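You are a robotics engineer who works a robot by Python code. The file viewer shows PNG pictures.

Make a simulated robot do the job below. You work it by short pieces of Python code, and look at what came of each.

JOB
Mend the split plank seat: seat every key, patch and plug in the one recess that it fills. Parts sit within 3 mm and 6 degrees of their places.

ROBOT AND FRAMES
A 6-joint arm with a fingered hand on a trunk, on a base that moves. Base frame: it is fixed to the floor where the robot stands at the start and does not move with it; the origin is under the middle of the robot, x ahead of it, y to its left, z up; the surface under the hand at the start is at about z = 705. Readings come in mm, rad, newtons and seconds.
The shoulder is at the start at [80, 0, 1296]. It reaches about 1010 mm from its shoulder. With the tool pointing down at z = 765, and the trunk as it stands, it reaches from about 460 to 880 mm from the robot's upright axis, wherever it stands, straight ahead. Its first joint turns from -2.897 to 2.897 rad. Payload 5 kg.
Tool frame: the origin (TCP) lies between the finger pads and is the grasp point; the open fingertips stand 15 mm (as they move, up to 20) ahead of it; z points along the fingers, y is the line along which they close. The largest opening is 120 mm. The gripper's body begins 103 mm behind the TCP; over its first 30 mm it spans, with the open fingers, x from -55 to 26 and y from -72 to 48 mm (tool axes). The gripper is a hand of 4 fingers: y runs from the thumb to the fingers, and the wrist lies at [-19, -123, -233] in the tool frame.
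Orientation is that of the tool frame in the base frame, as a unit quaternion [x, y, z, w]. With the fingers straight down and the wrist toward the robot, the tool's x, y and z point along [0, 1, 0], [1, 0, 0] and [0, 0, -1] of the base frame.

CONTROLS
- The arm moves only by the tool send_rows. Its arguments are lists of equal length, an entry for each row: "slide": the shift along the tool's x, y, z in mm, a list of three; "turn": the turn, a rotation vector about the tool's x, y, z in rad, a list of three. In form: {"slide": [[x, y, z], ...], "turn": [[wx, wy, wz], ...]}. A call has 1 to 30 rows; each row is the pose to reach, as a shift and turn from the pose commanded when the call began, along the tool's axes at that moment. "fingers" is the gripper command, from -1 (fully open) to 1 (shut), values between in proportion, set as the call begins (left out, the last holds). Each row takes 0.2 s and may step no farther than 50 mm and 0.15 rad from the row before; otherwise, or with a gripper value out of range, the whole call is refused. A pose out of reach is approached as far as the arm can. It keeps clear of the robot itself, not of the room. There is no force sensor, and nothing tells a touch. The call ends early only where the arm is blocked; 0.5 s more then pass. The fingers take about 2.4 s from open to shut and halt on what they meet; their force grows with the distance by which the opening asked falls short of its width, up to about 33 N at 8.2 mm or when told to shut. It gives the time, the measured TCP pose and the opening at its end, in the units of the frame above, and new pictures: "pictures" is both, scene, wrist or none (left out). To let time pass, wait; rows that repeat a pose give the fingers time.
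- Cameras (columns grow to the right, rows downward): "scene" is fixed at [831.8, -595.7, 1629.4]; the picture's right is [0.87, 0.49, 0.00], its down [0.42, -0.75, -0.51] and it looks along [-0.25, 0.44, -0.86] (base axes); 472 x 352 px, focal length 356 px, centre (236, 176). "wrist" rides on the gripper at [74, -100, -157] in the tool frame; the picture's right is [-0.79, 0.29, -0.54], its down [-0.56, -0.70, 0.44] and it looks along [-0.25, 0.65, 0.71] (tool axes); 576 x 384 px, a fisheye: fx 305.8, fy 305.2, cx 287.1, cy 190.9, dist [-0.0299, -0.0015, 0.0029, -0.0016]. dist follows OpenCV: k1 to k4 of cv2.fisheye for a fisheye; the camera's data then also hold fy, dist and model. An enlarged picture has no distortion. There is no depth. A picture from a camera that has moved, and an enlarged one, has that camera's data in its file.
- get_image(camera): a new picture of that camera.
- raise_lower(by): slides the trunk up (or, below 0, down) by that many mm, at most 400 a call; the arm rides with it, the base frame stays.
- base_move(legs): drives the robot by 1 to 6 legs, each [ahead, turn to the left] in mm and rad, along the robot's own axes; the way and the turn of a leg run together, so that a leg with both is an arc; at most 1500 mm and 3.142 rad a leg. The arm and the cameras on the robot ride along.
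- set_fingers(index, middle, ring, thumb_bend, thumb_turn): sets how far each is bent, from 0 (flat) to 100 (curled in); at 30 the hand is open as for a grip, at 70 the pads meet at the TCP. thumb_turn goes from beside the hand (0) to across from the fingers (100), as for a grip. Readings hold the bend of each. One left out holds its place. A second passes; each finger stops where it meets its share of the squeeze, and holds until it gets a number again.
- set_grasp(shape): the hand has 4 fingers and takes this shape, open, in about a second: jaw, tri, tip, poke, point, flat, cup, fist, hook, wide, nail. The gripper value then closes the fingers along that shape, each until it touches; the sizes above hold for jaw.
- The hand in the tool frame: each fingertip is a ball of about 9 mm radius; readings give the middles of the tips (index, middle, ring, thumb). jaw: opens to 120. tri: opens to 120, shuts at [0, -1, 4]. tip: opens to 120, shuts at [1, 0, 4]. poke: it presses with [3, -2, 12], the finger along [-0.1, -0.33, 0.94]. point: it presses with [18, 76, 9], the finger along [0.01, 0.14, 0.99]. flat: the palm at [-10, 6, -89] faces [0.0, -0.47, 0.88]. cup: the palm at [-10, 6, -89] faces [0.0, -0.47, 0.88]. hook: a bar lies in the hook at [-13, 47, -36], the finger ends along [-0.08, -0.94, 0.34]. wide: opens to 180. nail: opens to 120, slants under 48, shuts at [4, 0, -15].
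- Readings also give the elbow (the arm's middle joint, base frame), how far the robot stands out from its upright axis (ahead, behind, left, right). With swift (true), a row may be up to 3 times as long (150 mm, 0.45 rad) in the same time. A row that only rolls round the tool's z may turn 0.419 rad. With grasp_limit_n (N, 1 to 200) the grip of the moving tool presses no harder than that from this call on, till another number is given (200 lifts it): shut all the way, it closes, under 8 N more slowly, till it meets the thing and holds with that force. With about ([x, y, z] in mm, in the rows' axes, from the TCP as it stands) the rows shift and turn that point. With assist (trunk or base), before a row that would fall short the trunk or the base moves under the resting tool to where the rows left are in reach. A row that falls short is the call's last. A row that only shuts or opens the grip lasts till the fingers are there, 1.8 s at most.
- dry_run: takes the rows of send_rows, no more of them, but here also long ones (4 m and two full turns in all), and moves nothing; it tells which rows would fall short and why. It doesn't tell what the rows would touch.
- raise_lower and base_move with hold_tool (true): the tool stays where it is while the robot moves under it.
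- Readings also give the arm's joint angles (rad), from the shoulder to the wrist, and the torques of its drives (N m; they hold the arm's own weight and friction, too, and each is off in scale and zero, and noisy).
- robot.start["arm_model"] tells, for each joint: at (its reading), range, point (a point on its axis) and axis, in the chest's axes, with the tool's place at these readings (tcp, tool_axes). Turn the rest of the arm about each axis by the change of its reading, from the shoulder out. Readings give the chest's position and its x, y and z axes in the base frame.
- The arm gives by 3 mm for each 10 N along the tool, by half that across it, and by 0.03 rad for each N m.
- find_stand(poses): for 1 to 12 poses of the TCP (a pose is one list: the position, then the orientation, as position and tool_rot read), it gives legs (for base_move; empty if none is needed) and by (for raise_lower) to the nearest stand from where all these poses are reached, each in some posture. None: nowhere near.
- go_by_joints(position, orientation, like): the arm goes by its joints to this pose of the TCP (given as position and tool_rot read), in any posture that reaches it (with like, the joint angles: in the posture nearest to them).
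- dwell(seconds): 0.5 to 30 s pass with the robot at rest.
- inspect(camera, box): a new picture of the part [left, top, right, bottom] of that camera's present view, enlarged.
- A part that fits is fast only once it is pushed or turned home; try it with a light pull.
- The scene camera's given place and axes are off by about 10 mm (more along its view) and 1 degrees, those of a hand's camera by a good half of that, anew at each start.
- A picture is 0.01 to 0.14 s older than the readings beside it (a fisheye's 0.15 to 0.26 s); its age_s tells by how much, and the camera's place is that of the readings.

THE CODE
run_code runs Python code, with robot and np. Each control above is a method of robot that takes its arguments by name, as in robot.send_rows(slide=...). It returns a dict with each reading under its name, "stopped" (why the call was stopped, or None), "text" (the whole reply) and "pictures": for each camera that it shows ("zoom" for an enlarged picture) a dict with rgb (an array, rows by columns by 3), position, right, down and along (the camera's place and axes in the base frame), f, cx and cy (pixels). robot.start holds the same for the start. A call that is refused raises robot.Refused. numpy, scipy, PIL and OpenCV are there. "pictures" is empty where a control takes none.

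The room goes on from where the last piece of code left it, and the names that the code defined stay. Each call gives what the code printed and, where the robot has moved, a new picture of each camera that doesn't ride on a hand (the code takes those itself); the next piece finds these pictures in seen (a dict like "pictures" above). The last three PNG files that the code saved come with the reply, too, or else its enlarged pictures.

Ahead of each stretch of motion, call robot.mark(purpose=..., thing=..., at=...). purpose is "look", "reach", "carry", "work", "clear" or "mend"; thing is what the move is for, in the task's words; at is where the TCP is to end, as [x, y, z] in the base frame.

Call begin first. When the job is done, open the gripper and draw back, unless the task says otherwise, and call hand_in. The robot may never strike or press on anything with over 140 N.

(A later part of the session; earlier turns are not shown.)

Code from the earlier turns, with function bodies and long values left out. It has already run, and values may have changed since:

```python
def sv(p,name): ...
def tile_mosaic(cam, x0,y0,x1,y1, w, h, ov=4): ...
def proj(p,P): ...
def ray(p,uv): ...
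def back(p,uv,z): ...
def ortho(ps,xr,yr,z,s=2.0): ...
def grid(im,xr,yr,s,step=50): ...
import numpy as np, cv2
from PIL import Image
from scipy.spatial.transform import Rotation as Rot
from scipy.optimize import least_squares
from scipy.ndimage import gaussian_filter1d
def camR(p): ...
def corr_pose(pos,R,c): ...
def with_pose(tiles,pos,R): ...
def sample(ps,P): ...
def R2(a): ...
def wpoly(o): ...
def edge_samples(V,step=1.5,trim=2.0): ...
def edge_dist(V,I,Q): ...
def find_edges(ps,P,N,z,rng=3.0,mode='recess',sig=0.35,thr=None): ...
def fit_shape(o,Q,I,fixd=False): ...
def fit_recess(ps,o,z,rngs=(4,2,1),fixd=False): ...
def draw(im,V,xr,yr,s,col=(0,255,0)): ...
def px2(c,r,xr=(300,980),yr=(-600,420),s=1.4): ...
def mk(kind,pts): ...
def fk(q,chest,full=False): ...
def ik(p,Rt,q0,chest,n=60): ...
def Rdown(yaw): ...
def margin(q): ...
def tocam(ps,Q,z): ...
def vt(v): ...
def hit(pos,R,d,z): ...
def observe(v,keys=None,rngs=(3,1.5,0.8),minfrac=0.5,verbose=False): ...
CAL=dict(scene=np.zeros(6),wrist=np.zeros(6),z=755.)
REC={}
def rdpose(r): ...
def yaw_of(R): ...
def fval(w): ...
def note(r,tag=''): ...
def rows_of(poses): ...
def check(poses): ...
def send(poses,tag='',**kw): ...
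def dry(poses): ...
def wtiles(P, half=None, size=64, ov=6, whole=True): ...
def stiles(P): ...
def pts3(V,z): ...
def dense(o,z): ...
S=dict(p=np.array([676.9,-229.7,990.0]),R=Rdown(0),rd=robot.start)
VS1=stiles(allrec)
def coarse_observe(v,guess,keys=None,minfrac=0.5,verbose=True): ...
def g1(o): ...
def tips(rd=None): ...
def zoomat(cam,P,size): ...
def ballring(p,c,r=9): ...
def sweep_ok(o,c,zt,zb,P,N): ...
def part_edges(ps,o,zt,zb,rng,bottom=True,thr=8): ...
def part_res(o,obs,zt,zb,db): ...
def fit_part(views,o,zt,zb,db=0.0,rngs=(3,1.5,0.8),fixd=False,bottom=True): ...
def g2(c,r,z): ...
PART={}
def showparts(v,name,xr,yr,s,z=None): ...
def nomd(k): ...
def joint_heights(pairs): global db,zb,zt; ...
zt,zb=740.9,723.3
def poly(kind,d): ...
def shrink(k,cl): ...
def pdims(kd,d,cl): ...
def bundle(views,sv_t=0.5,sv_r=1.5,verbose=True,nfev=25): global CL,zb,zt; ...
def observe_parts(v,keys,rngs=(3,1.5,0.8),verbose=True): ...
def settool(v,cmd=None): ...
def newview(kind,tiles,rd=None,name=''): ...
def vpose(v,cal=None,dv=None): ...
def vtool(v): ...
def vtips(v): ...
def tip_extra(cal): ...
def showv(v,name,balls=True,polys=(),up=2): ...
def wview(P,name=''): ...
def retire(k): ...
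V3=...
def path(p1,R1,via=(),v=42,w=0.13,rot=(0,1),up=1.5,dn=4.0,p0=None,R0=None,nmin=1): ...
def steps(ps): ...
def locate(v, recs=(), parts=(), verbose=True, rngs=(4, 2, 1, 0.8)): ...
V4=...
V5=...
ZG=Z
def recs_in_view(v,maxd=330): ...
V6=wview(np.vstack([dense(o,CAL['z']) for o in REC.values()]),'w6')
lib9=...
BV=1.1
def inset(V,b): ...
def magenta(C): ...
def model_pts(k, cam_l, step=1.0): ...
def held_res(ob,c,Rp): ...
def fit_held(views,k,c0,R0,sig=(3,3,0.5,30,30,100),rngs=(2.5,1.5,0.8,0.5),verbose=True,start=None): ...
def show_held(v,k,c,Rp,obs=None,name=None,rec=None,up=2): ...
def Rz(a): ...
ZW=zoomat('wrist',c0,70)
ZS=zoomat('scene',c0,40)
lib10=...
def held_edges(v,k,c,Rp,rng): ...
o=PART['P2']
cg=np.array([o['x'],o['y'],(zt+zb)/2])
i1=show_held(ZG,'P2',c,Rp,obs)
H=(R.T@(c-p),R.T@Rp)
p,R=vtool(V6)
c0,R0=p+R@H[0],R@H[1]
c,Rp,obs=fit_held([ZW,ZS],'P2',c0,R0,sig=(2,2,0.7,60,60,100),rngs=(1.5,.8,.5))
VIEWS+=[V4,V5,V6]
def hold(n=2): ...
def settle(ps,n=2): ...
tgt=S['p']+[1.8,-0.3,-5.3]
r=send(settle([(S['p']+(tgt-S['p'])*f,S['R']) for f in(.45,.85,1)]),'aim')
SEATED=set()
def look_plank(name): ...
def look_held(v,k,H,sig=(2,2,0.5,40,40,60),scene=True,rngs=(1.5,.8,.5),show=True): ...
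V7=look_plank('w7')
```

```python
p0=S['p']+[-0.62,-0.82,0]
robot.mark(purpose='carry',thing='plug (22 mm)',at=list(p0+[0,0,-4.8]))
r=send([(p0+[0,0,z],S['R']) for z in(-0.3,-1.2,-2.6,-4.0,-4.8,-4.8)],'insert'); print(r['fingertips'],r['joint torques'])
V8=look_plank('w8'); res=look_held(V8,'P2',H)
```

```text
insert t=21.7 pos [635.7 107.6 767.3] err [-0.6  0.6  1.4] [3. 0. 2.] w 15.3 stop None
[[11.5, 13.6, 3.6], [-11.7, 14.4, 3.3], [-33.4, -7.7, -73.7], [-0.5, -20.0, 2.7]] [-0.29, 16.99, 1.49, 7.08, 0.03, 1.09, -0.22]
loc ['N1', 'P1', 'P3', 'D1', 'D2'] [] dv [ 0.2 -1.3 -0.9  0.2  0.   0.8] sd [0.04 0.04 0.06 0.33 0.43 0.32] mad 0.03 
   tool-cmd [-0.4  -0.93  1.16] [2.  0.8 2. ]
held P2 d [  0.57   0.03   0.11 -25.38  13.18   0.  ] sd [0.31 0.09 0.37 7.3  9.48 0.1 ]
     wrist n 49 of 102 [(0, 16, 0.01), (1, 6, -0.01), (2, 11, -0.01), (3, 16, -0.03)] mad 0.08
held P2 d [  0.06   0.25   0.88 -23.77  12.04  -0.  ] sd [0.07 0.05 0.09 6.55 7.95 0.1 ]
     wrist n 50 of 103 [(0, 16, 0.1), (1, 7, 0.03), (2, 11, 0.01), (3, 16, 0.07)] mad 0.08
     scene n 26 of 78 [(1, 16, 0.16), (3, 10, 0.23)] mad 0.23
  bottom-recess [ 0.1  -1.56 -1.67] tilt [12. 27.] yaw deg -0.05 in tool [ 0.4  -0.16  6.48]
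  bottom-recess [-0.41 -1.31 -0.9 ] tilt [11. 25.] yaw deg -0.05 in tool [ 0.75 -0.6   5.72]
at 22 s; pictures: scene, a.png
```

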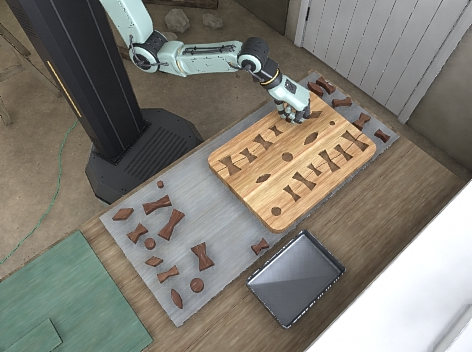

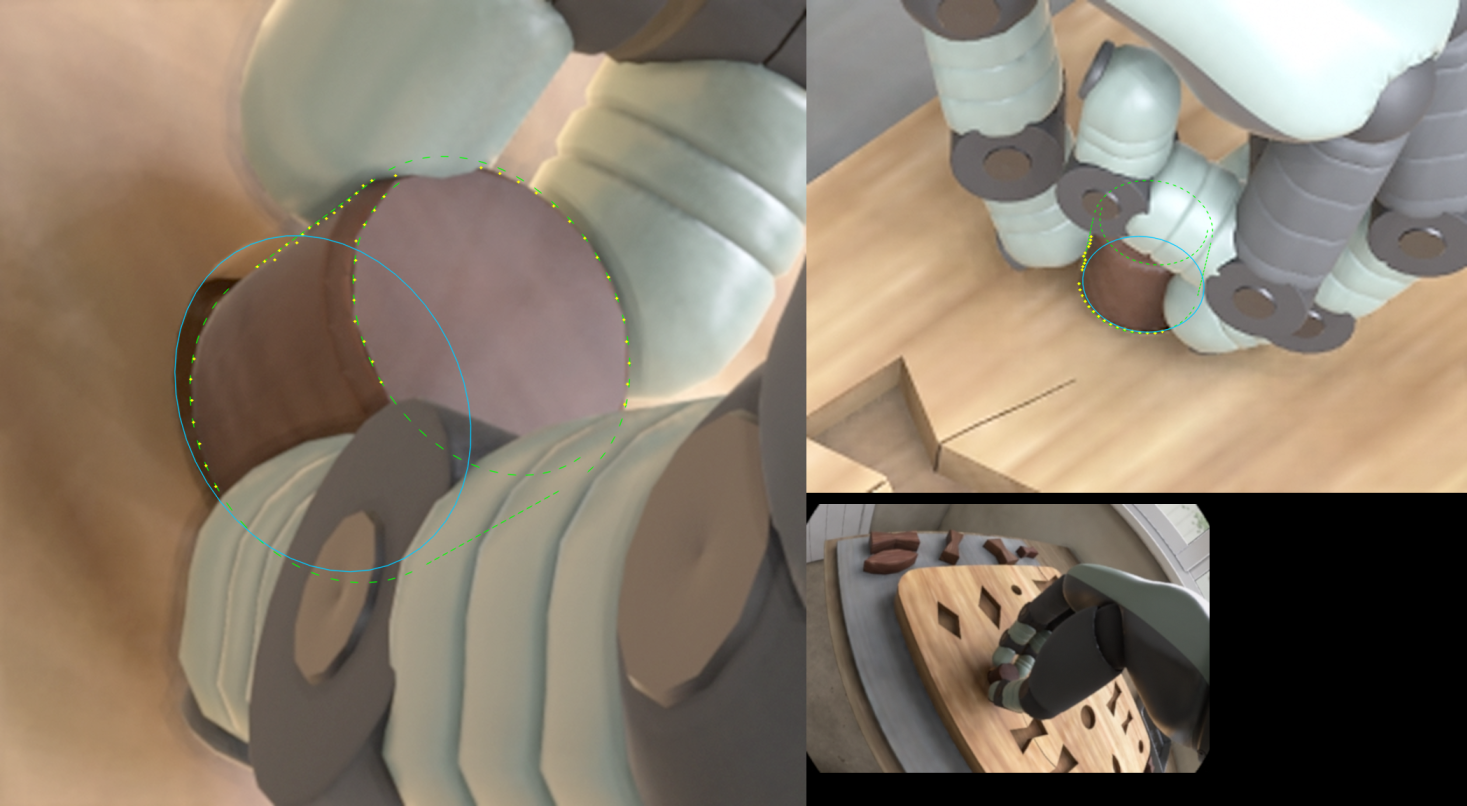

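```python
p0=S['p'].copy()
r=send([(p0+[0.15*f,1.3*f,0],S['R']) for f in(.3,.6,.85,1,1,1)],'slide'); print(r['fingertips'],r['joint torques'])
V9=look_plank('w9'); res=look_held(V9,'P2',H)
```

```text
slide t=23.0 pos [635.7 107.3 766.4] err [-0.8 -1.   0.5] [3. 0. 2.] w 15.2 stop None
[[11.5, 13.6, 3.6], [-11.4, 15.4, 5.4], [-33.4, -7.7, -73.7], [-0.5, -20.0, 2.7]] [0.6, 16.55, 1.1, 7.32, 0.46, 1.21, -0.15]
loc ['F1', 'N1', 'P1', 'P3', 'D1', 'D2'] [] dv [-0.4 -0.5 -0.3 -1.   0.5  0.4] sd [0.04 0.04 0.05 0.28 0.28 0.22] mad 0.03 
   tool-cmd [-0.13 -0.94  0.27] [1.2 1.2 1.8]
held P2 d [ 7.500e-01  5.000e-02 -1.000e-02 -4.072e+01  3.356e+01 -0.000e+00] sd [0.31 0.09 0.37 7.21 9.49 0.1 ]
     wrist n 54 of 102 [(0, 17, 0.02), (1, 11, 0.05), (2, 12, 0.03), (3, 14, -0.09)] mad 0.07
held P2 d [  0.18   0.2    0.7  -44.52  40.04   0.  ] sd [0.07 0.04 0.08 6.71 7.99 0.1 ]
     wrist n 53 of 102 [(0, 16, 0.06), (1, 11, 0.1), (2, 12, 0.03), (3, 14, 0.01)] mad 0.09
     scene n 26 of 78 [(1, 18, 0.03), (3, 8, 0.38)] mad 0.09
  bottom-recess [ 0.47 -0.41 -2.67] tilt [33. 43.] yaw deg -0.09 in tool [0.37 0.01 6.6 ]
  bottom-recess [-0.16 -0.3  -1.95] tilt [40. 47.] yaw deg -0.10 in tool [ 0.67 -0.5   5.9 ]
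at 23 s; pictures: scene, a.png
```

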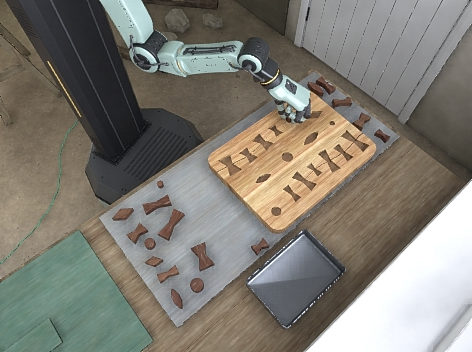

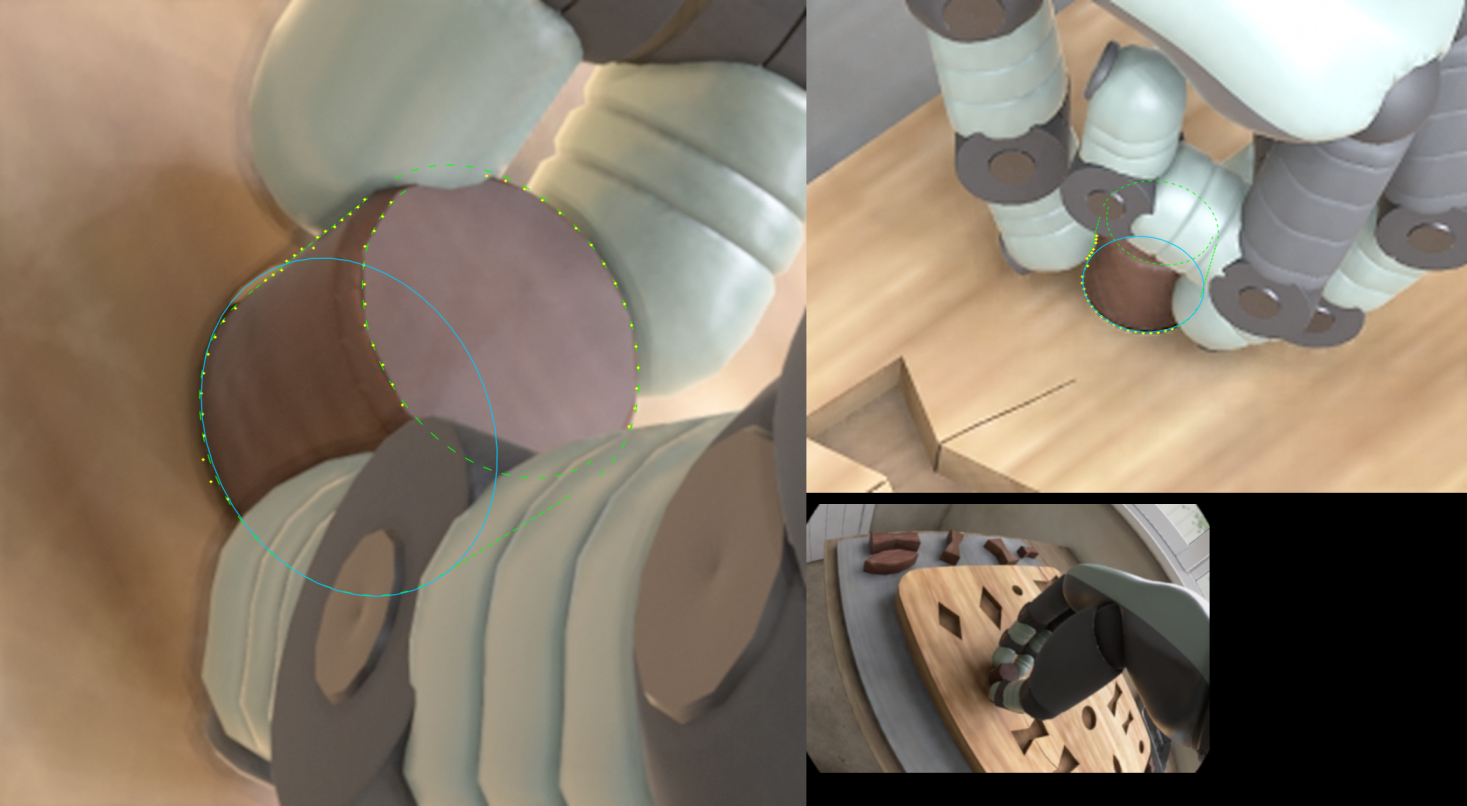

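```python
p0=S['p'].copy()
r=send([(p0+[0.2*f,0.4*f,-1.5*f],S['R']) for f in(.5,1,1)],'push'); print(r['fingertips'],r['joint torques'])
V10=look_plank('w10'); res=look_held(V10,'P2',H)
```

```text
push t=23.8 pos [635.4 107.8 766.2] err [-1.3 -0.9  1.8] [ 4. -1.  2.] w 15.2 stop None
[[11.1, 14.5, 2.9], [-11.4, 15.4, 5.4], [-33.4, -7.7, -73.7], [-0.8, -18.4, 2.9]] [-0.81, 15.8, 0.98, 7.32, 0.63, 0.85, -0.13]
loc ['F1', 'N1', 'P1', 'P3', 'D1', 'D2'] [] dv [ 0.4 -0.1 -0.6 -1.2 -0.  -0. ] sd [0.04 0.04 0.05 0.28 0.27 0.22] mad 0.03 
   tool-cmd [-0.36 -1.85  1.21] [ 1.9 -0.6  1.6]
held P2 d [  1.07   0.33   0.12 -11.28  35.57   0.  ] sd [0.3  0.08 0.36 6.75 9.26 0.1 ]
     wrist n 56 of 103 [(0, 17, 0.0), (1, 11, 0.0), (2, 12, 0.02), (3, 16, -0.05)] mad 0.06
held P2 d [  0.12   0.64   1.3  -11.02  38.38  -0.  ] sd [0.07 0.04 0.08 6.69 8.01 0.1 ]
     wrist n 56 of 103 [(0, 17, 0.08), (1, 11, 0.13), (2, 12, 0.05), (3, 16, 0.04)] mad 0.11
     scene n 24 of 78 [(1, 18, 0.07), (3, 6, 0.33)] mad 0.11
  bottom-recess [ 0.77 -0.33 -3.12] tilt [33. 13.] yaw deg -0.08 in tool [0.57 0.4  6.48]
  bottom-recess [-0.21 -0.03 -1.94] tilt [36. 13.] yaw deg -0.08 in tool [ 1.11 -0.44  5.3 ]
at 24 s; pictures: scene, a.png
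```

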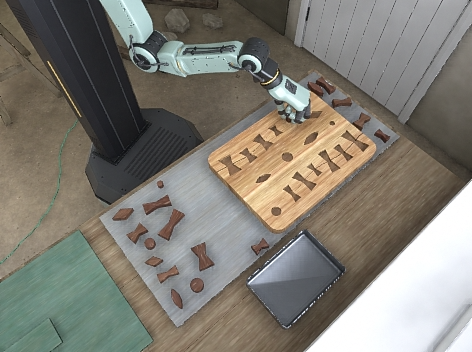

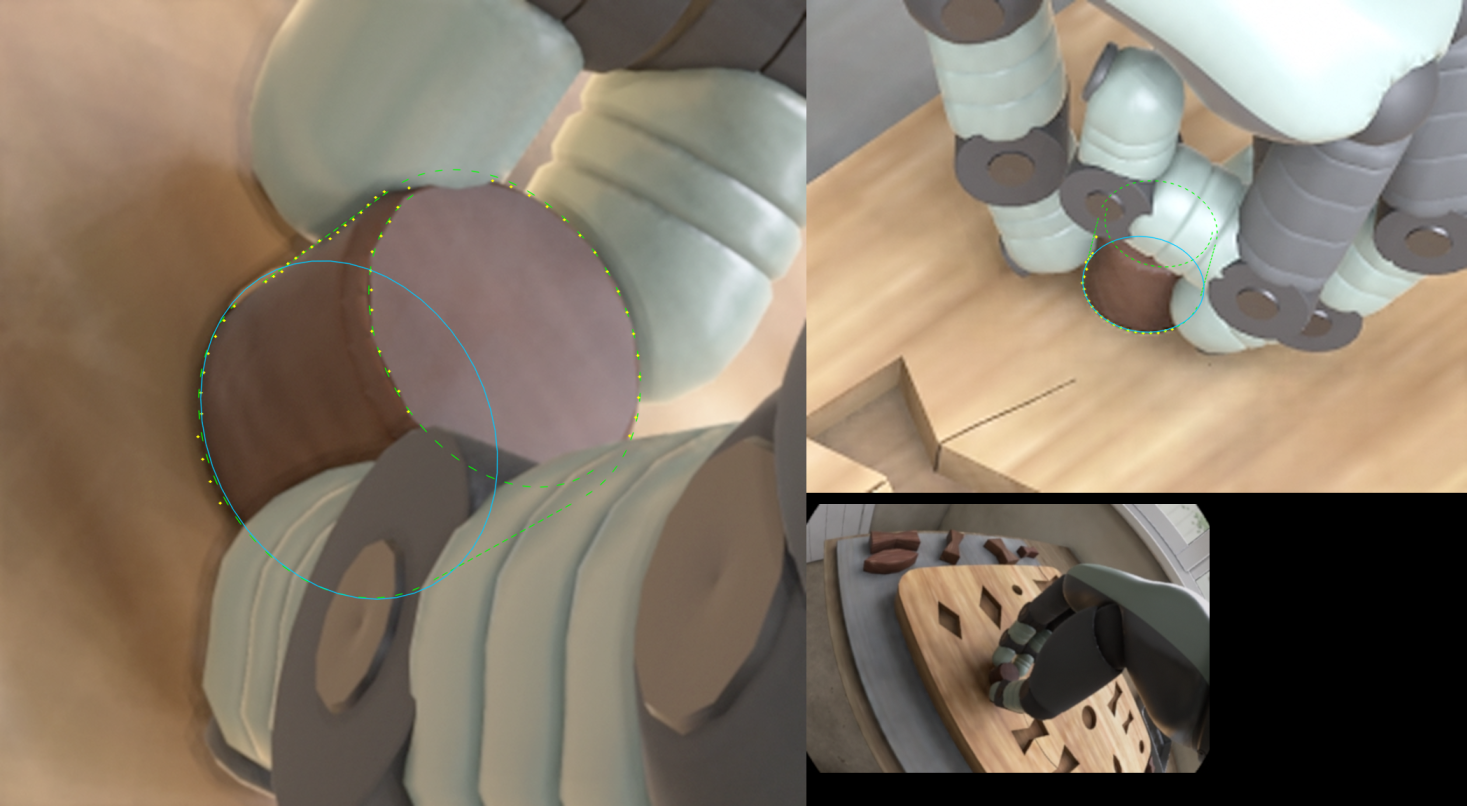

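```python
p0=S['p'].copy()
robot.mark(purpose='clear',thing='plug (22 mm)',at=list(p0+[0,-1,4]))
r=send([(p0+[0,-.8*f,z],S['R']) for f,z in((.5,1.2),(1,1.6),(1,2.5),(1,3.5),(1,4),(1,4))],'release',fingers=fval(27)); print(r['fingertips'],r['joint torques'])
V11=look_plank('w11')
o=REC['P2']; ZW=zoomat('wrist',[o['x'],o['y'],CAL['z']+6],80); ZW['dv']=V11['dv']; ZS=zoomat('scene',[o['x'],o['y'],CAL['z']+6],40)
def seat_polys(k,dep): 
    V=wpoly(dict(REC[k],d=PART[k]['d'])); return [pts3(inset(V,BV),CAL['z']-dep+zt-zb+BV)]
a=showv(ZW,'a.png',False,seat_polys('P2',8)); b=showv(ZS,'b.png',False,seat_polys('P2',8))
```

```text
release t=25.3 pos [637.1 108.4 770. ] err [0.4 0.5 1.6] [3. 0. 2.] w 26.7 stop None
[[10.9, 22.2, 4.9], [-11.1, 22.1, 5.5], [-33.6, -8.4, -66.0], [-0.9, -23.4, 3.2]] [0.48, 18.53, 0.81, 7.91, 0.19, 1.41, -0.2]
loc ['N1', 'P1', 'P3', 'D1', 'D2'] [] dv [ 0.2 -0.3 -0.7 -0.2  0.7  0.7] sd [0.04 0.04 0.06 0.33 0.43 0.32] mad 0.03 
   tool-cmd [ 0.52 -0.26  0.36] [1.8 1.1 2. ]
at 25 s; pictures: scene, a.png, b.png
```

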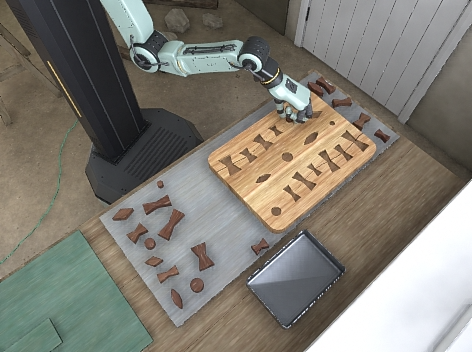

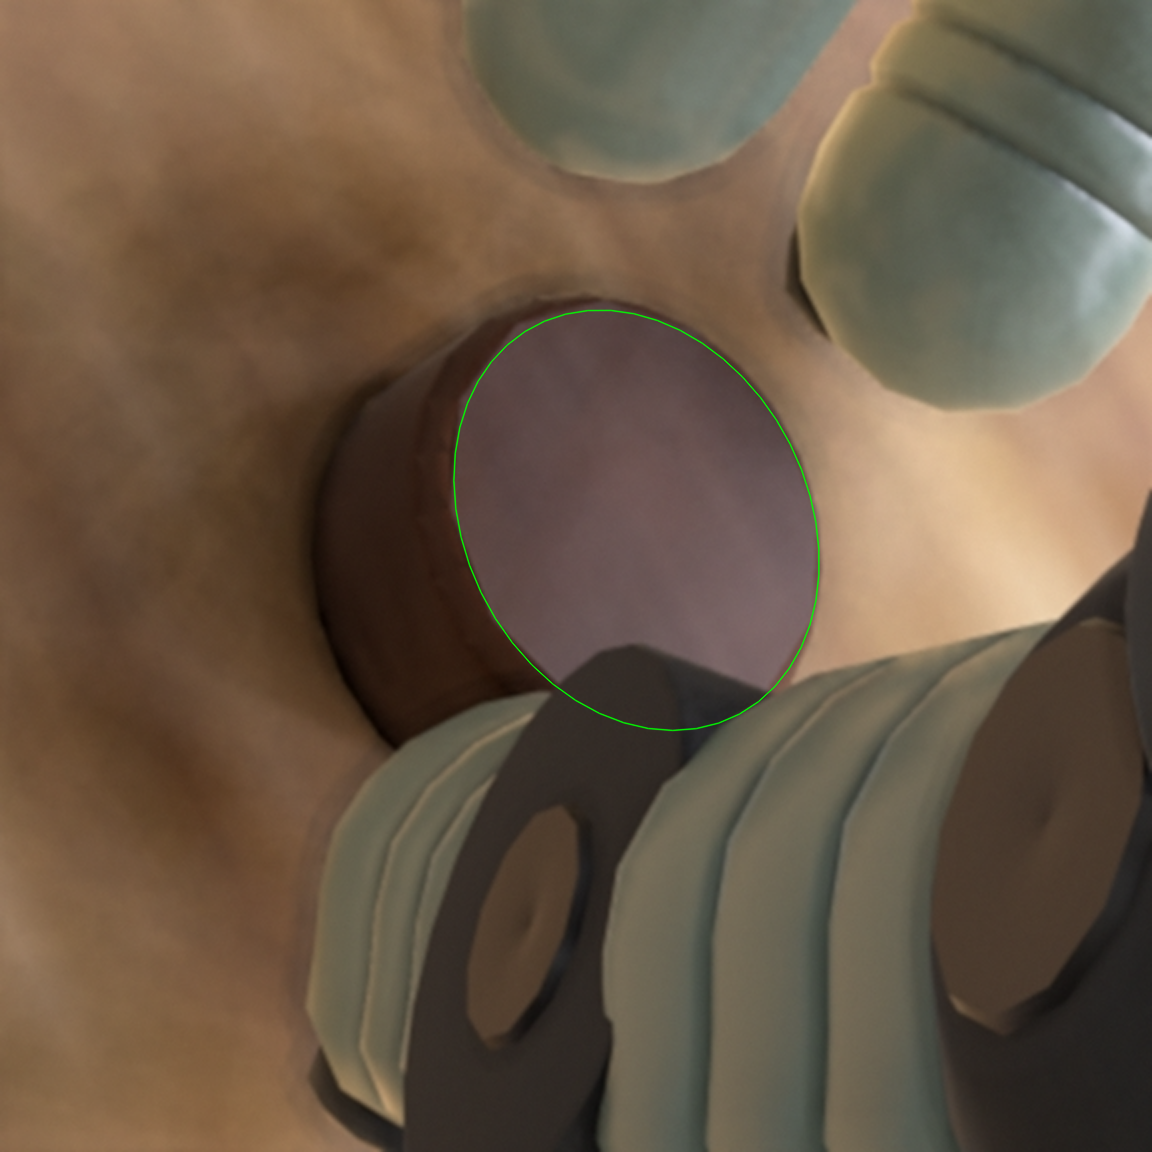

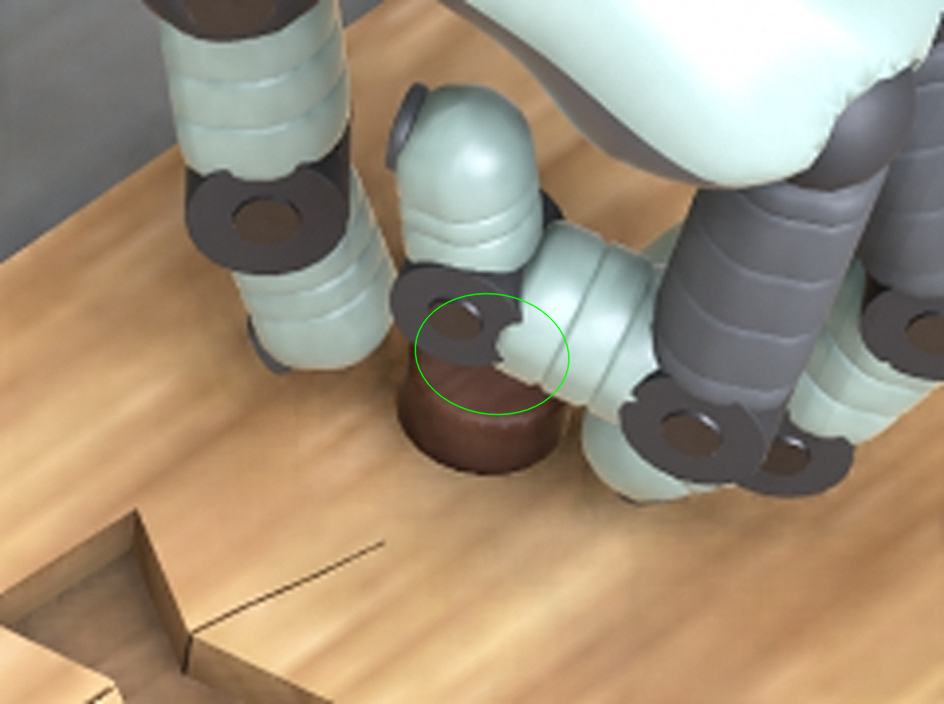

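```python
def depth_profile(v,k):
    ps=vt(v); cam=ps[0]['position']; P,N,I=edge_samples(wpoly(REC[k]),1.5,5); fac=-((cam[:2]-P)*N).sum(1)/(cam[2]-CAL['z'])
    out=[]
    for i in np.unique(I):
        m=(I==i)&(fac>0.35)
        if m.sum()<3: continue
        ds=np.arange(-2,14,0.1); X=np.concatenate([np.repeat(P[m][:,None,:],len(ds),1),np.broadcast_to((CAL['z']-ds)[None,:,None],(m.sum(),len(ds),1))],-1)
        C=np.nanmean(sample(ps,X),0); out.append(C)
        g=np.linalg.norm(gaussian_filter1d(C,2,axis=0,order=1),axis=1); pk=[(round(ds[j],1),round(g[j]*10)) for j in range(1,len(ds)-1) if g[j]>g[j-1] and g[j]>g[j+1] and g[j]>.3]
        print(v['name'],k,i,'fac %.2f'%fac[m].mean(),pk)
for k in('D1','D2','N1'): depth_profile(V11,k)
for k in('D1','D2','F1','F3','N2'): depth_profile(VS1,k)
for k in('N4','N3','F6'): depth_profile(V3,k)
o=REC['D1']; Z=zoomat('wrist',[o['x'],o['y'],CAL['z']],70); Z['dv']=V11['dv']; showv(Z,'a.png',False,[pts3(wpoly(o),CAL['z']-8)]);
```

```text
w11 D1 2 fac 0.56 [(np.float64(0.0), 214), (np.float64(1.7), 4), (np.float64(2.8), 3), (np.float64(3.2), 3), (np.float64(4.2), 17), (np.float64(5.5), 17), (np.float64(6.3), 3), (np.float64(6.8), 8), (np.float64(7.6), 12), (np.float64(8.2), 7), (np.float64(8.8), 20), (np.float64(9.6), 24), (np.float64(10.8), 31), (np.float64(12.2), 29), (np.float64(13.5), 25)]
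w11 D1 3 fac 1.14 [(np.float64(0.0), 280), (np.float64(1.2), 4), (np.float64(2.1), 3), (np.float64(3.0), 5), (np.float64(7.9), 17), (np.float64(10.2), 31), (np.float64(10.9), 28), (np.float64(12.4), 27), (np.float64(13.5), 20)]
w11 D2 2 fac 0.48 [(np.float64(-1.6), 4), (np.float64(-1.1), 4), (np.float64(-0.1), 233), (np.float64(1.3), 4), (np.float64(1.8), 4), (np.float64(4.2), 4), (np.float64(4.9), 3), (np.float64(6.0), 16), (np.float64(7.3), 15), (np.float64(7.9), 5), (np.float64(8.7), 26), (np.float64(9.8), 31), (np.float64(11.6), 29), (np.float64(13.5), 21)]
w11 D2 3 fac 0.83 [(np.float64(0.0), 268), (np.float64(2.1), 4), (np.float64(3.5), 4), (np.float64(5.5), 3), (np.float64(7.9), 20), (np.float64(8.6), 23), (np.float64(10.0), 14), (np.float64(12.0), 28)]
w11 N1 0 fac 0.88 [(np.float64(-1.3), 10), (np.float64(0.0), 228), (np.float64(1.8), 5), (np.float64(3.4), 8), (np.float64(8.2), 13), (np.float64(9.0), 22), (np.float64(11.5), 3), (np.float64(13.1), 36), (np.float64(13.6), 48)]
w11 N1 4 fac 0.61 [(np.float64(-0.1), 346), (np.float64(1.4), 6), (np.float64(2.1), 9), (np.float64(4.9), 4), (np.float64(6.5), 8), (np.float64(7.2), 29), (np.float64(8.0), 18), (np.float64(8.8), 47), (np.float64(9.7), 49), (np.float64(10.7), 12), (np.float64(12.1), 42), (np.float64(13.3), 6)]
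s1 D1 0 fac 0.82 [(np.float64(-1.7), 7), (np.float64(0.0), 104), (np.float64(1.6), 7), (np.float64(4.5), 6), (np.float64(6.6), 3), (np.float64(8.8), 24), (np.float64(10.2), 8)]
s1 D2 0 fac 0.75 [(np.float64(-1.7), 4), (np.float64(0.1), 78), (np.float64(1.9), 7), (np.float64(6.9), 5), (np.float64(8.9), 27), (np.float64(10.7), 5), (np.float64(13.4), 4)]
s1 F1 1 fac 0.82 [(np.float64(-1.6), 12), (np.float64(0.0), 126), (np.float64(1.6), 11), (np.float64(3.7), 5), (np.float64(7.0), 4), (np.float64(8.9), 26), (np.float64(12.7), 4)]
s1 F1 2 fac 0.73 [(np.float64(-1.6), 15), (np.float64(0.0), 164), (np.float64(1.7), 11), (np.float64(2.9), 5), (np.float64(5.5), 4), (np.float64(7.0), 6), (np.float64(8.8), 27), (np.float64(12.4), 8)]
s1 F3 1 fac 0.65 [(np.float64(-1.8), 9), (np.float64(-0.1), 147), (np.float64(1.7), 13), (np.float64(3.7), 6), (np.float64(5.5), 4), (np.float64(7.1), 3), (np.float64(8.6), 24), (np.float64(12.1), 6), (np.float64(13.1), 13)]
s1 F3 2 fac 0.48 [(np.float64(-1.8), 6), (np.float64(0.0), 144), (np.float64(1.8), 6), (np.float64(3.9), 4), (np.float64(6.1), 4), (np.float64(8.7), 15), (np.float64(12.0), 5), (np.float64(13.1), 5)]
s1 F3 3 fac 0.44 [(np.float64(-0.2), 89), (np.float64(4.3), 7), (np.float64(5.9), 8), (np.float64(7.4), 4), (np.float64(8.8), 6), (np.float64(9.9), 11), (np.float64(12.5), 12)]
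s1 N2 1 fac 0.70 [(np.float64(-1.7), 13), (np.float64(0.0), 117), (np.float64(1.8), 11), (np.float64(3.8), 4), (np.float64(4.7), 4), (np.float64(9.4), 3), (np.float64(13.2), 8)]
s1 N2 2 fac 0.44 [(np.float64(-0.1), 111), (np.float64(2.5), 8), (np.float64(5.0), 3), (np.float64(6.1), 3), (np.float64(8.7), 15), (np.float64(13.3), 6)]
s1 N2 3 fac 0.41 [(np.float64(0.0), 68), (np.float64(2.6), 5), (np.float64(6.2), 6), (np.float64(8.4), 13), (np.float64(11.6), 6), (np.float64(13.4), 9)]
w3 N4 1 fac 0.91 [(np.float64(-1.1), 4), (np.float64(0.0), 207), (np.float64(2.2), 5), (np.float64(4.3), 4), (np.float64(6.6), 9), (np.float64(7.3), 10), (np.float64(8.8), 28), (np.float64(10.1), 12), (np.float64(11.7), 11)]
w3 N4 2 fac 0.82 [(np.float64(0.0), 241), (np.float64(2.1), 4), (np.float64(3.1), 4), (np.float64(4.4), 4), (np.float64(7.3), 13), (np.float64(8.8), 49), (np.float64(10.6), 15), (np.float64(11.9), 14)]
w3 N3 1 fac 1.15 [(np.float64(0.0), 163), (np.float64(2.1), 6), (np.float64(3.0), 7), (np.float64(4.0), 5), (np.float64(4.5), 5), (np.float64(4.9), 5), (np.float64(5.4), 6), (np.float64(7.1), 8), (np.float64(8.8), 32), (np.float64(10.4), 15), (np.float64(13.2), 7)]
w3 N3 2 fac 1.20 [(np.float64(0.0), 188), (np.float64(2.2), 8), (np.float64(2.7), 8), (np.float64(4.1), 6), (np.float64(6.1), 9), (np.float64(7.1), 9), (np.float64(8.8), 36), (np.float64(10.5), 15), (np.float64(11.3), 17), (np.float64(13.1), 11)]
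w3 F6 0 fac 1.08 [(np.float64(-1.7), 9), (np.float64(0.0), 267), (np.float64(1.5), 7), (np.float64(2.4), 6), (np.float64(3.3), 30), (np.float64(4.3), 31), (np.float64(5.3), 30), (np.float64(6.4), 29), (np.float64(7.4), 26), (np.float64(8.4), 24), (np.float64(9.4), 28), (np.float64(10.5), 36), (np.float64(11.4), 34), (np.float64(12.5), 26), (np.float64(13.6), 3)]
w3 F6 1 fac 1.04 [(np.float64(0.0), 220), (np.float64(1.2), 6), (np.float64(3.2), 6), (np.float64(4.4), 4), (np.float64(6.8), 8), (np.float64(9.1), 12), (np.float64(10.5), 102), (np.float64(12.0), 54), (np.float64(13.6), 44)]
w3 F6 2 fac 1.49 [(np.float64(0.0), 256), (np.float64(1.9), 10), (np.float64(4.2), 6), (np.float64(4.9), 4), (np.float64(6.0), 19), (np.float64(7.0), 10), (np.float64(7.8), 12), (np.float64(9.8), 37), (np.float64(11.5), 24), (np.float64(13.4), 42)]
at 25 s; pictures: a.png
```

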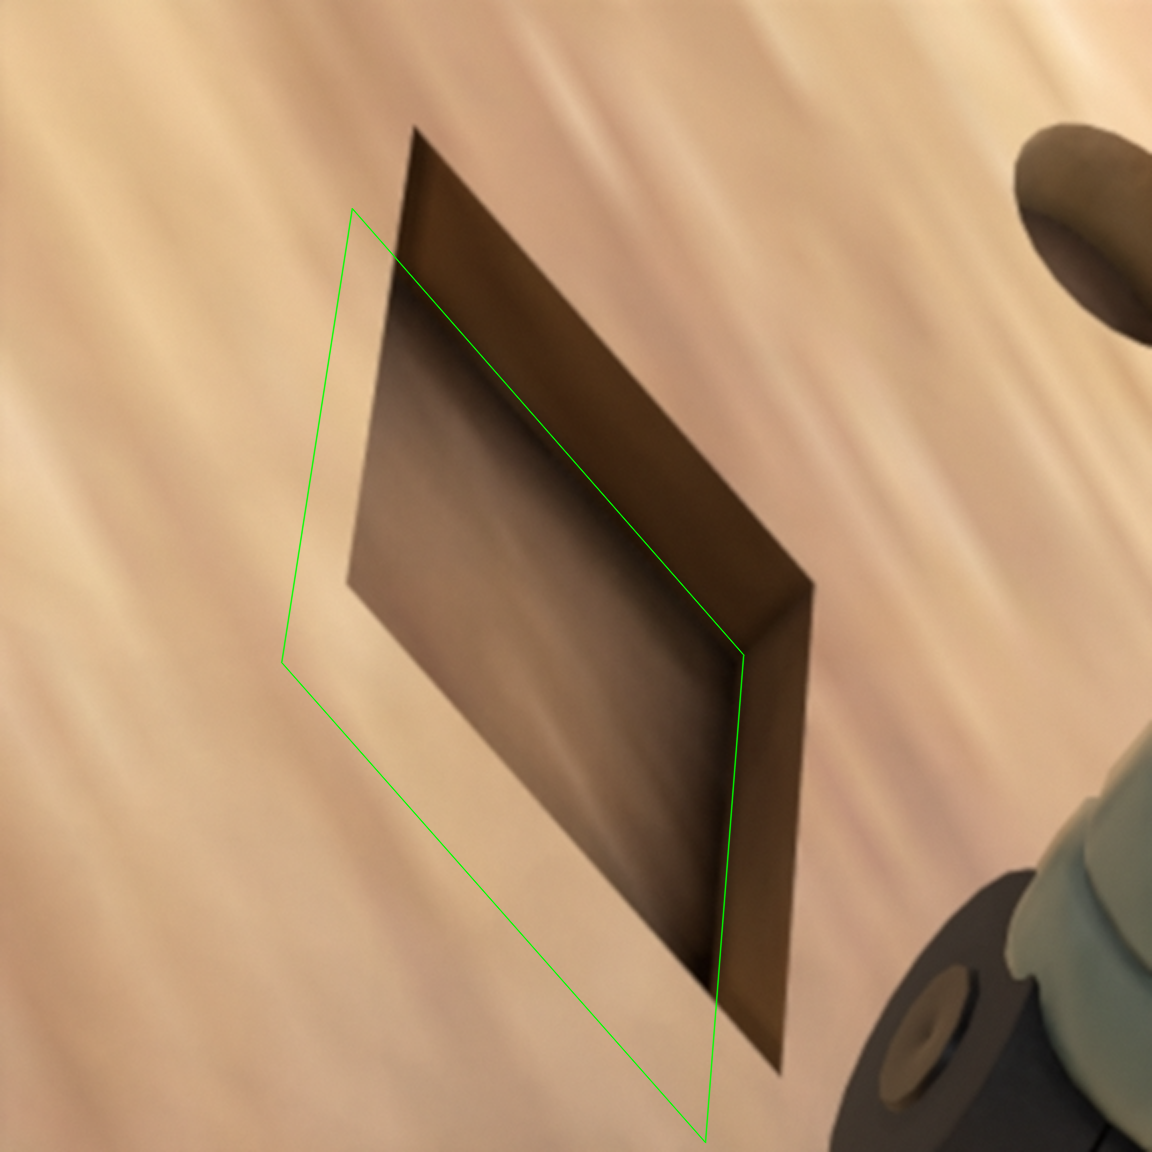

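```python
for k,n in(('F2','a.png'),('L1','b.png')):
    o=PART[k]; Z=zoomat('wrist',[o['x'],o['y'],zb+5],64); Z['dv']=V11['dv']; im=showv(Z,None,False,[]); Image.fromarray((255*(im/255.)**.6).astype(np.uint8)).save(n)
o=REC['P2']; c0=np.array([o['x'],o['y'],CAL['z']-8+(zt-zb)/2])
def seat_fit(views,k,dep=8.0,verbose=True,sig=(0.2,0.2,3,15,15,5),rngs=(1.5,.8,.5)):
    o=REC[k]; c0=np.array([o['x'],o['y'],CAL['z']-dep+(zt-zb)/2]); global held_edges
    he=held_edges
    def he2(v,k,c,Rp,rng):
        ob=he(v,k,c,Rp,rng); m=(c+ob['P']@Rp.T)[:,2]>CAL['z']+1.5
        for q in('P','E','Q','K'): ob[q]=ob[q][m]
        return ob
    held_edges=he2
    try: c,Rp,obs=fit_held(views,k,c0,Rz(o['a']),sig=sig,rngs=rngs,verbose=verbose)
    finally: held_edges=he
    print('  seat',k,'wall bottom below rim %.2f'%(CAL['z']-(c[2]-(zt-zb)/2)),'tilt',np.round(Rp[:2,2]*1000))
    return c,Rp,obs
seat_fit([ZW],'P2');
```

```text
held P2 d [ 0.09  0.09 -0.11 -5.92  3.43 -0.  ] sd [0.19 0.09 0.25 8.65 7.11 0.1 ]
     wrist n 45 of 103 [(0, 23, 0.05), (2, 15, -0.0), (3, 7, 0.05)] mad 0.09
  seat P2 wall bottom below rim 8.11 tilt [3. 6.]
at 25 s; pictures: a.png, b.png
```

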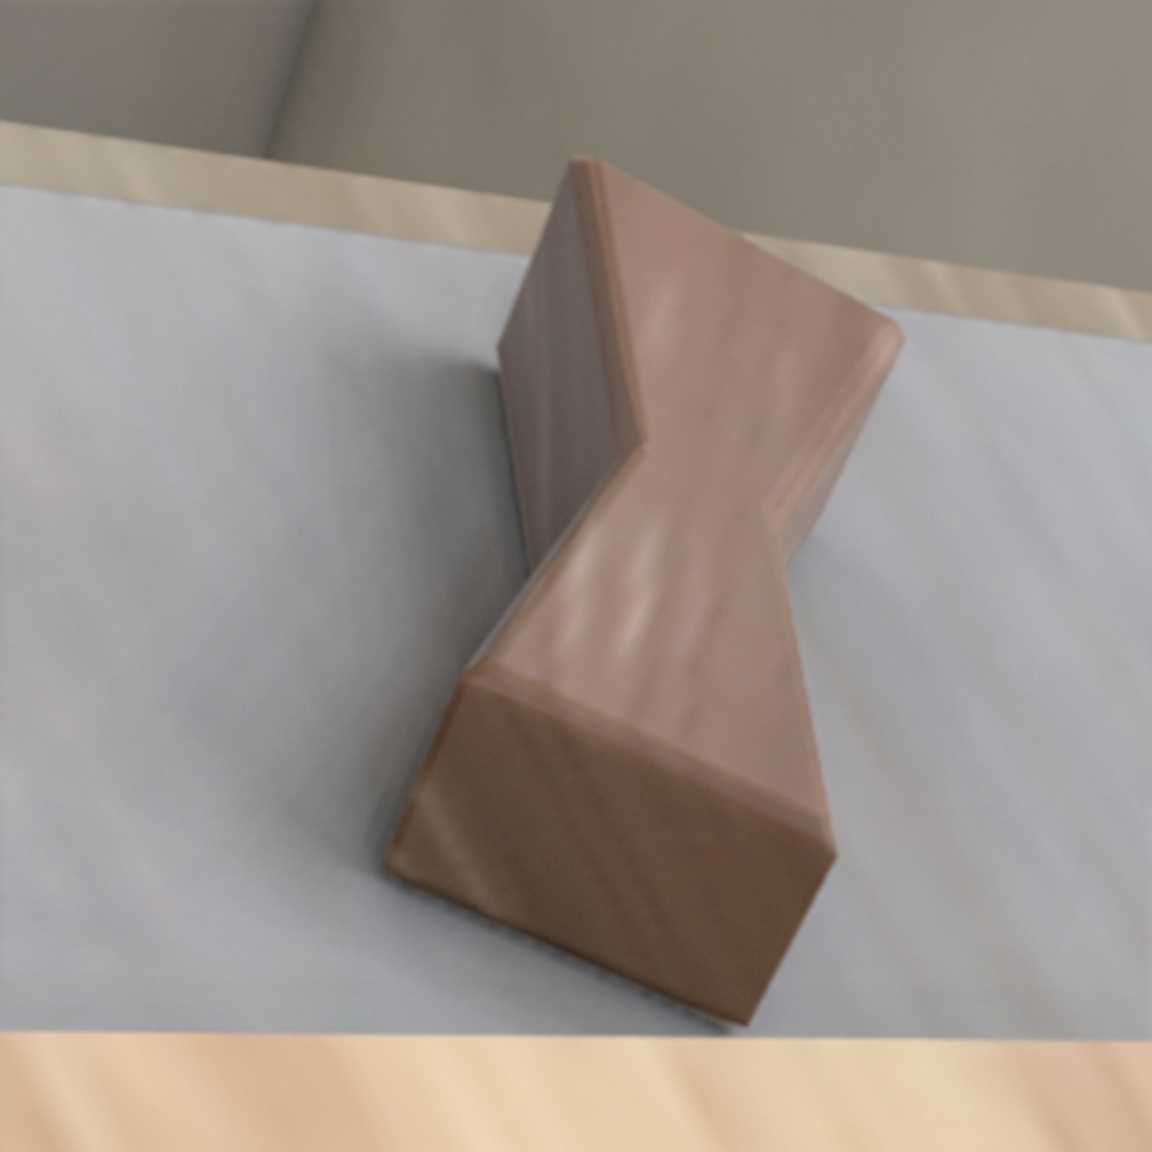

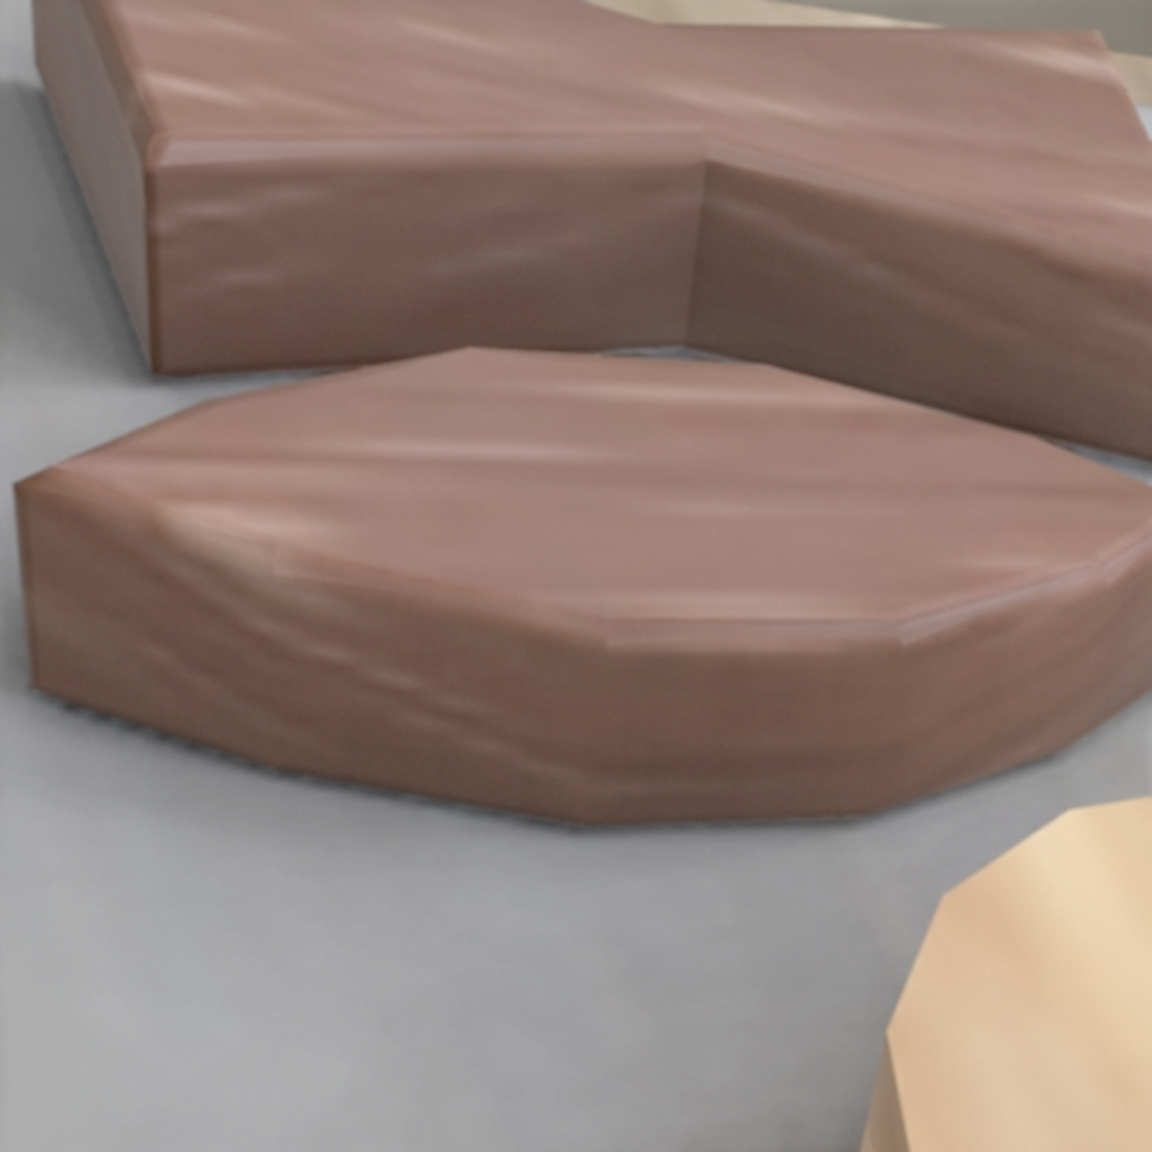

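```python
o=REC['P2']; top=CAL['z']-8.1+19.0
cen=np.array([o['x'],o['y'],0])-S['R']@np.array([11,22,0])+[0,0.6,0]
zc=top+13.9
up=S['p']+[0,0,12]; over=np.r_[cen[:2],zc+4]
ps=[(S['p']+[0,0,6],S['R']),(up+(over-up)*.15,S['R']),(up+(over-up)*.6+[0,0,1],S['R']),(over,S['R'])]+[(np.r_[cen[:2],zc+d],S['R']) for d in(1,-2,-4.5,-6,-6,-6)]
print(steps(ps))
robot.mark(purpose='work',thing='plug (22 mm)',at=list(ps[-1][0]))
r=send(ps,'press'); print(r['fingertips'],r['joint torques'])
V12=look_plank('w12')
ZW=zoomat('wrist',[o['x'],o['y'],CAL['z']+6],80); ZW['dv']=V12['dv']; c,Rp,obs=seat_fit([ZW],'P2'); show_held(ZW,'P2',c,Rp,obs,'a.png','P2');
```

```text
[ 6.   7.2 11.4 10.1  3.   3.   2.5  1.5  0.   0. ]
press t=27.4 pos [617.2  92.6 775.5] err [0.2 0.6 4.5] [ 6. -5. -1.] w 26.0 stop None
[[11.5, 20.8, 4.9], [-11.1, 22.1, 5.5], [-33.1, -7.6, -64.9], [0.2, -24.3, 3.7]] [-0.06, 13.16, 1.87, 4.96, 0.43, 0.61, -0.18]
loc ['P1', 'L2', 'D1', 'P2', 'D2'] [] dv [ 0.1 -0.3 -0.6 -0.2  0.4  1.7] sd [0.07 0.06 0.1  0.4  0.57 0.39] mad 0.03 
   tool-cmd [ 0.59 -0.43  3.68] [ 4.6 -4.9  0.6]
held P2 d [ 0.07  0.34 -0.64 -2.33 14.54  0.  ] sd [ 0.19  0.07  0.31  7.86 11.24  0.1 ]
     wrist n 42 of 103 [(0, 8, 0.05), (2, 20, 0.05), (3, 14, -0.06)] mad 0.07
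  seat P2 wall bottom below rim 8.64 tilt [15.  2.]
at 28 s; pictures: scene, a.png
```

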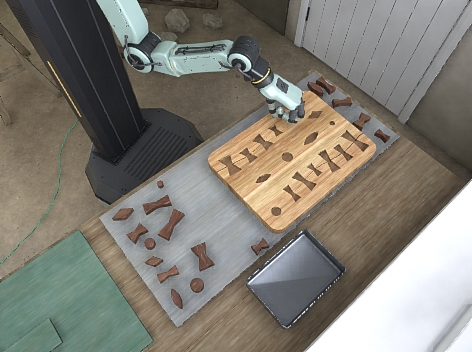

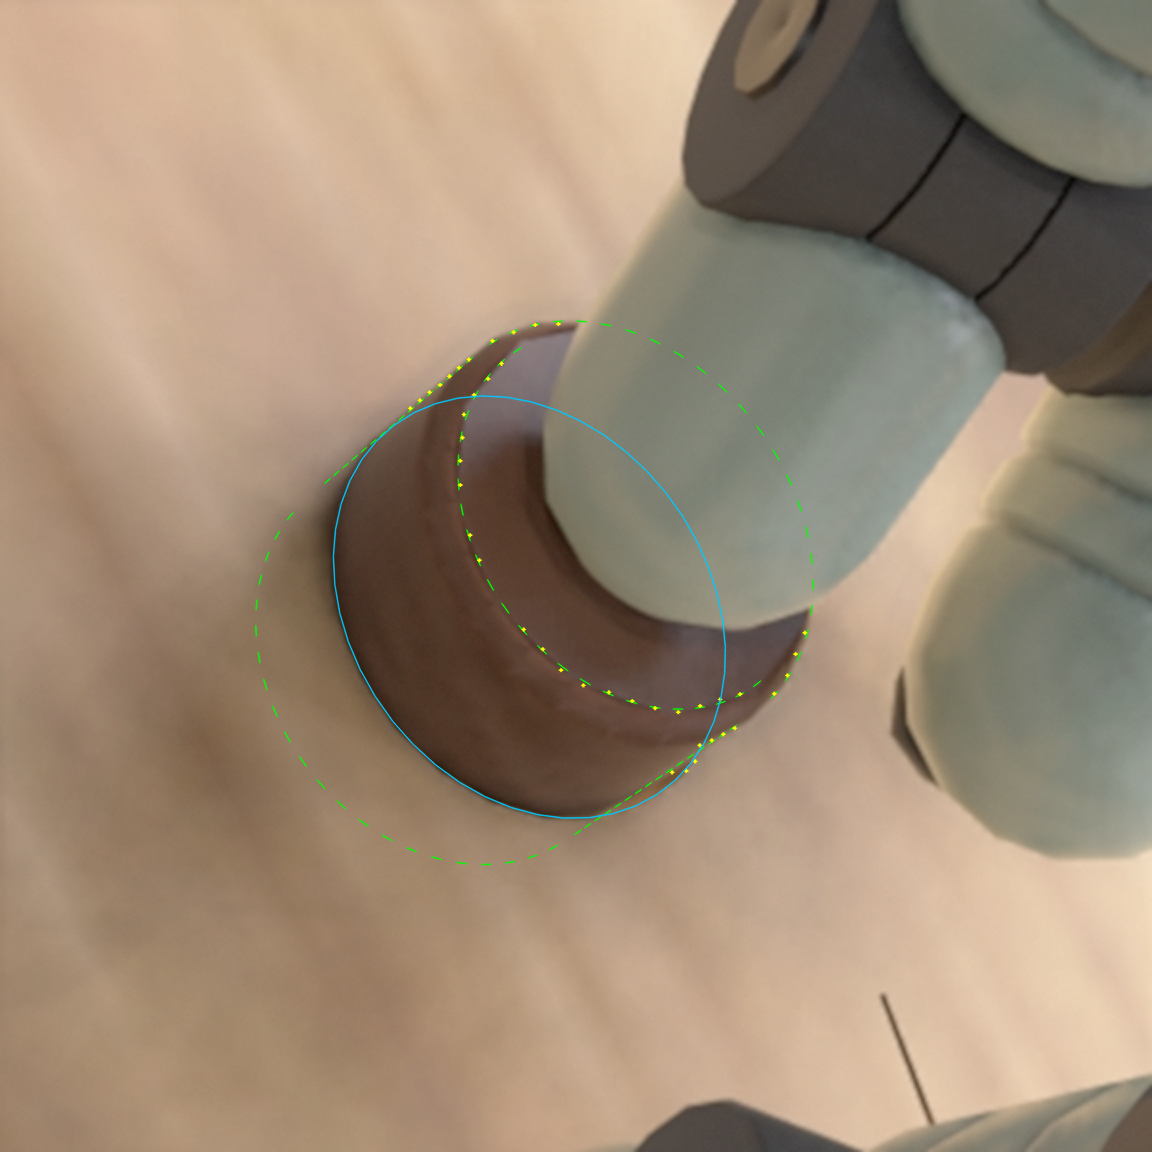

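```python
SEATED.add('P2')
p0=S['p'].copy()
r=send([(p0+[0,0,d],S['R']) for d in(-2,-3.5,-3.5)],'press2'); print(r['fingertips'],r['joint torques'])
V13=look_plank('w13')
ZW=zoomat('wrist',[o['x'],o['y'],CAL['z']+6],80); ZW['dv']=V13['dv']; c,Rp,obs=seat_fit([ZW],'P2'); show_held(ZW,'P2',c,Rp,obs,'a.png','P2')
g=np.array([o['x'],o['y'],0])-S['R']@np.array([0.3,0.3,0])+[0,0.6,0]
a=np.r_[p0[:2],781.]; b=np.r_[g[:2],781.]
ps=[(p0+[0,0,2],S['R']),(a,S['R']),(a+(b-a)*.35+[0,0,1],S['R']),(a+(b-a)*.85+[0,0,1],S['R']),(b+[0,0,-2],S['R'])]+[(np.r_[g[:2],z],S['R']) for z in(773,768.5,766.3,766,766)]
robot.mark(purpose='work',thing='plug (22 mm)',at=list(ps[-1][0]))
r=send(ps,'regrip')
r=send(hold(1),'grip',fingers=1,grasp_limit_n=3); print(r['fingertips'])
p0=S['p'].copy()
r=send([(p0+[0,0,d],S['R']) for d in(1,2.2,3,3,3)],'pull'); print(r['fingertips'])
V14=look_plank('w14')
ZW=zoomat('wrist',[o['x'],o['y'],CAL['z']+6],80); ZW['dv']=V14['dv']; c,Rp,obs=seat_fit([ZW],'P2',dep=7,rngs=(2.5,1.5,.8,.5)); show_held(ZW,'P2',c,Rp,obs,'b.png','P2');
```

```text
press2 t=28.5 pos [617.   92.1 774.7] err [-0.   0.1  7.2] [ 8. -9.  2.] w 26.5 stop None
[[10.8, 21.8, 5.0], [-11.1, 22.1, 5.5], [-33.1, -7.6, -64.9], [0.2, -24.3, 3.7]] [1.18, 10.37, 1.46, 3.65, -0.29, 0.12, -0.47]
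loc ['P1', 'L2', 'D1', 'D2'] [] dv [ 0.5 -0.1 -0.7 -2.4  0.6  0.2] sd [0.1  0.11 0.15 0.68 0.77 0.64] mad 0.02 
   tool-cmd [0.76 0.07 6.46] [ 6.5 -9.1  1.5]
held P2 d [ 0.08  0.36 -0.53 -4.88 10.92  0.  ] sd [ 0.18  0.07  0.32  7.91 11.6   0.1 ]
     wrist n 42 of 103 [(0, 7, 0.04), (2, 21, 0.07), (3, 14, -0.04)] mad 0.08
  seat P2 wall bottom below rim 8.53 tilt [11.  5.]
regrip t=30.5 pos [633.4 106.4 766.4] err [-1.8 -1.6  0.4] [ 2.  3. -1.] w 27.5 stop None
grip t=31.6 pos [635.1 107.3 766.8] err [-0.1 -0.7  0.8] [ 2.  3. -1.] w 15.4 stop None
[[11.0, 14.7, 4.5], [-11.7, 15.4, 4.3], [-33.0, -8.2, -67.7], [0.4, -16.7, 2.8]]
pull t=33.0 pos [635.8 107.6 769.9] err [ 0.6 -0.4  0.9] [ 2.  3. -1.] w 9.1 stop None
[[12.6, 14.3, 4.8], [-10.4, 14.3, 6.3], [-32.9, -6.8, -71.8], [1.7, -16.1, 4.0]]
loc ['F1', 'N1', 'P1', 'P3', 'D1', 'D2'] [] dv [-0.9 -0.7 -0.4 -0.7 -1.7  1.1] sd [0.04 0.04 0.06 0.29 0.29 0.23] mad 0.03 
   tool-cmd [-0.06 -1.36  0.3 ] [1.5 0.3 1.7]
held P2 d [-0.01 -0.02 -1.72 -4.55  1.55 -0.  ] sd [0.19 0.09 0.26 9.21 9.1  0.1 ]
     wrist n 30 of 103 [(0, 13, -0.0), (2, 10, -0.02), (3, 7, 0.03)] mad 0.08
  seat P2 wall bottom below rim 8.72 tilt [2. 5.]
at 33 s; pictures: scene, a.png, b.png
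```

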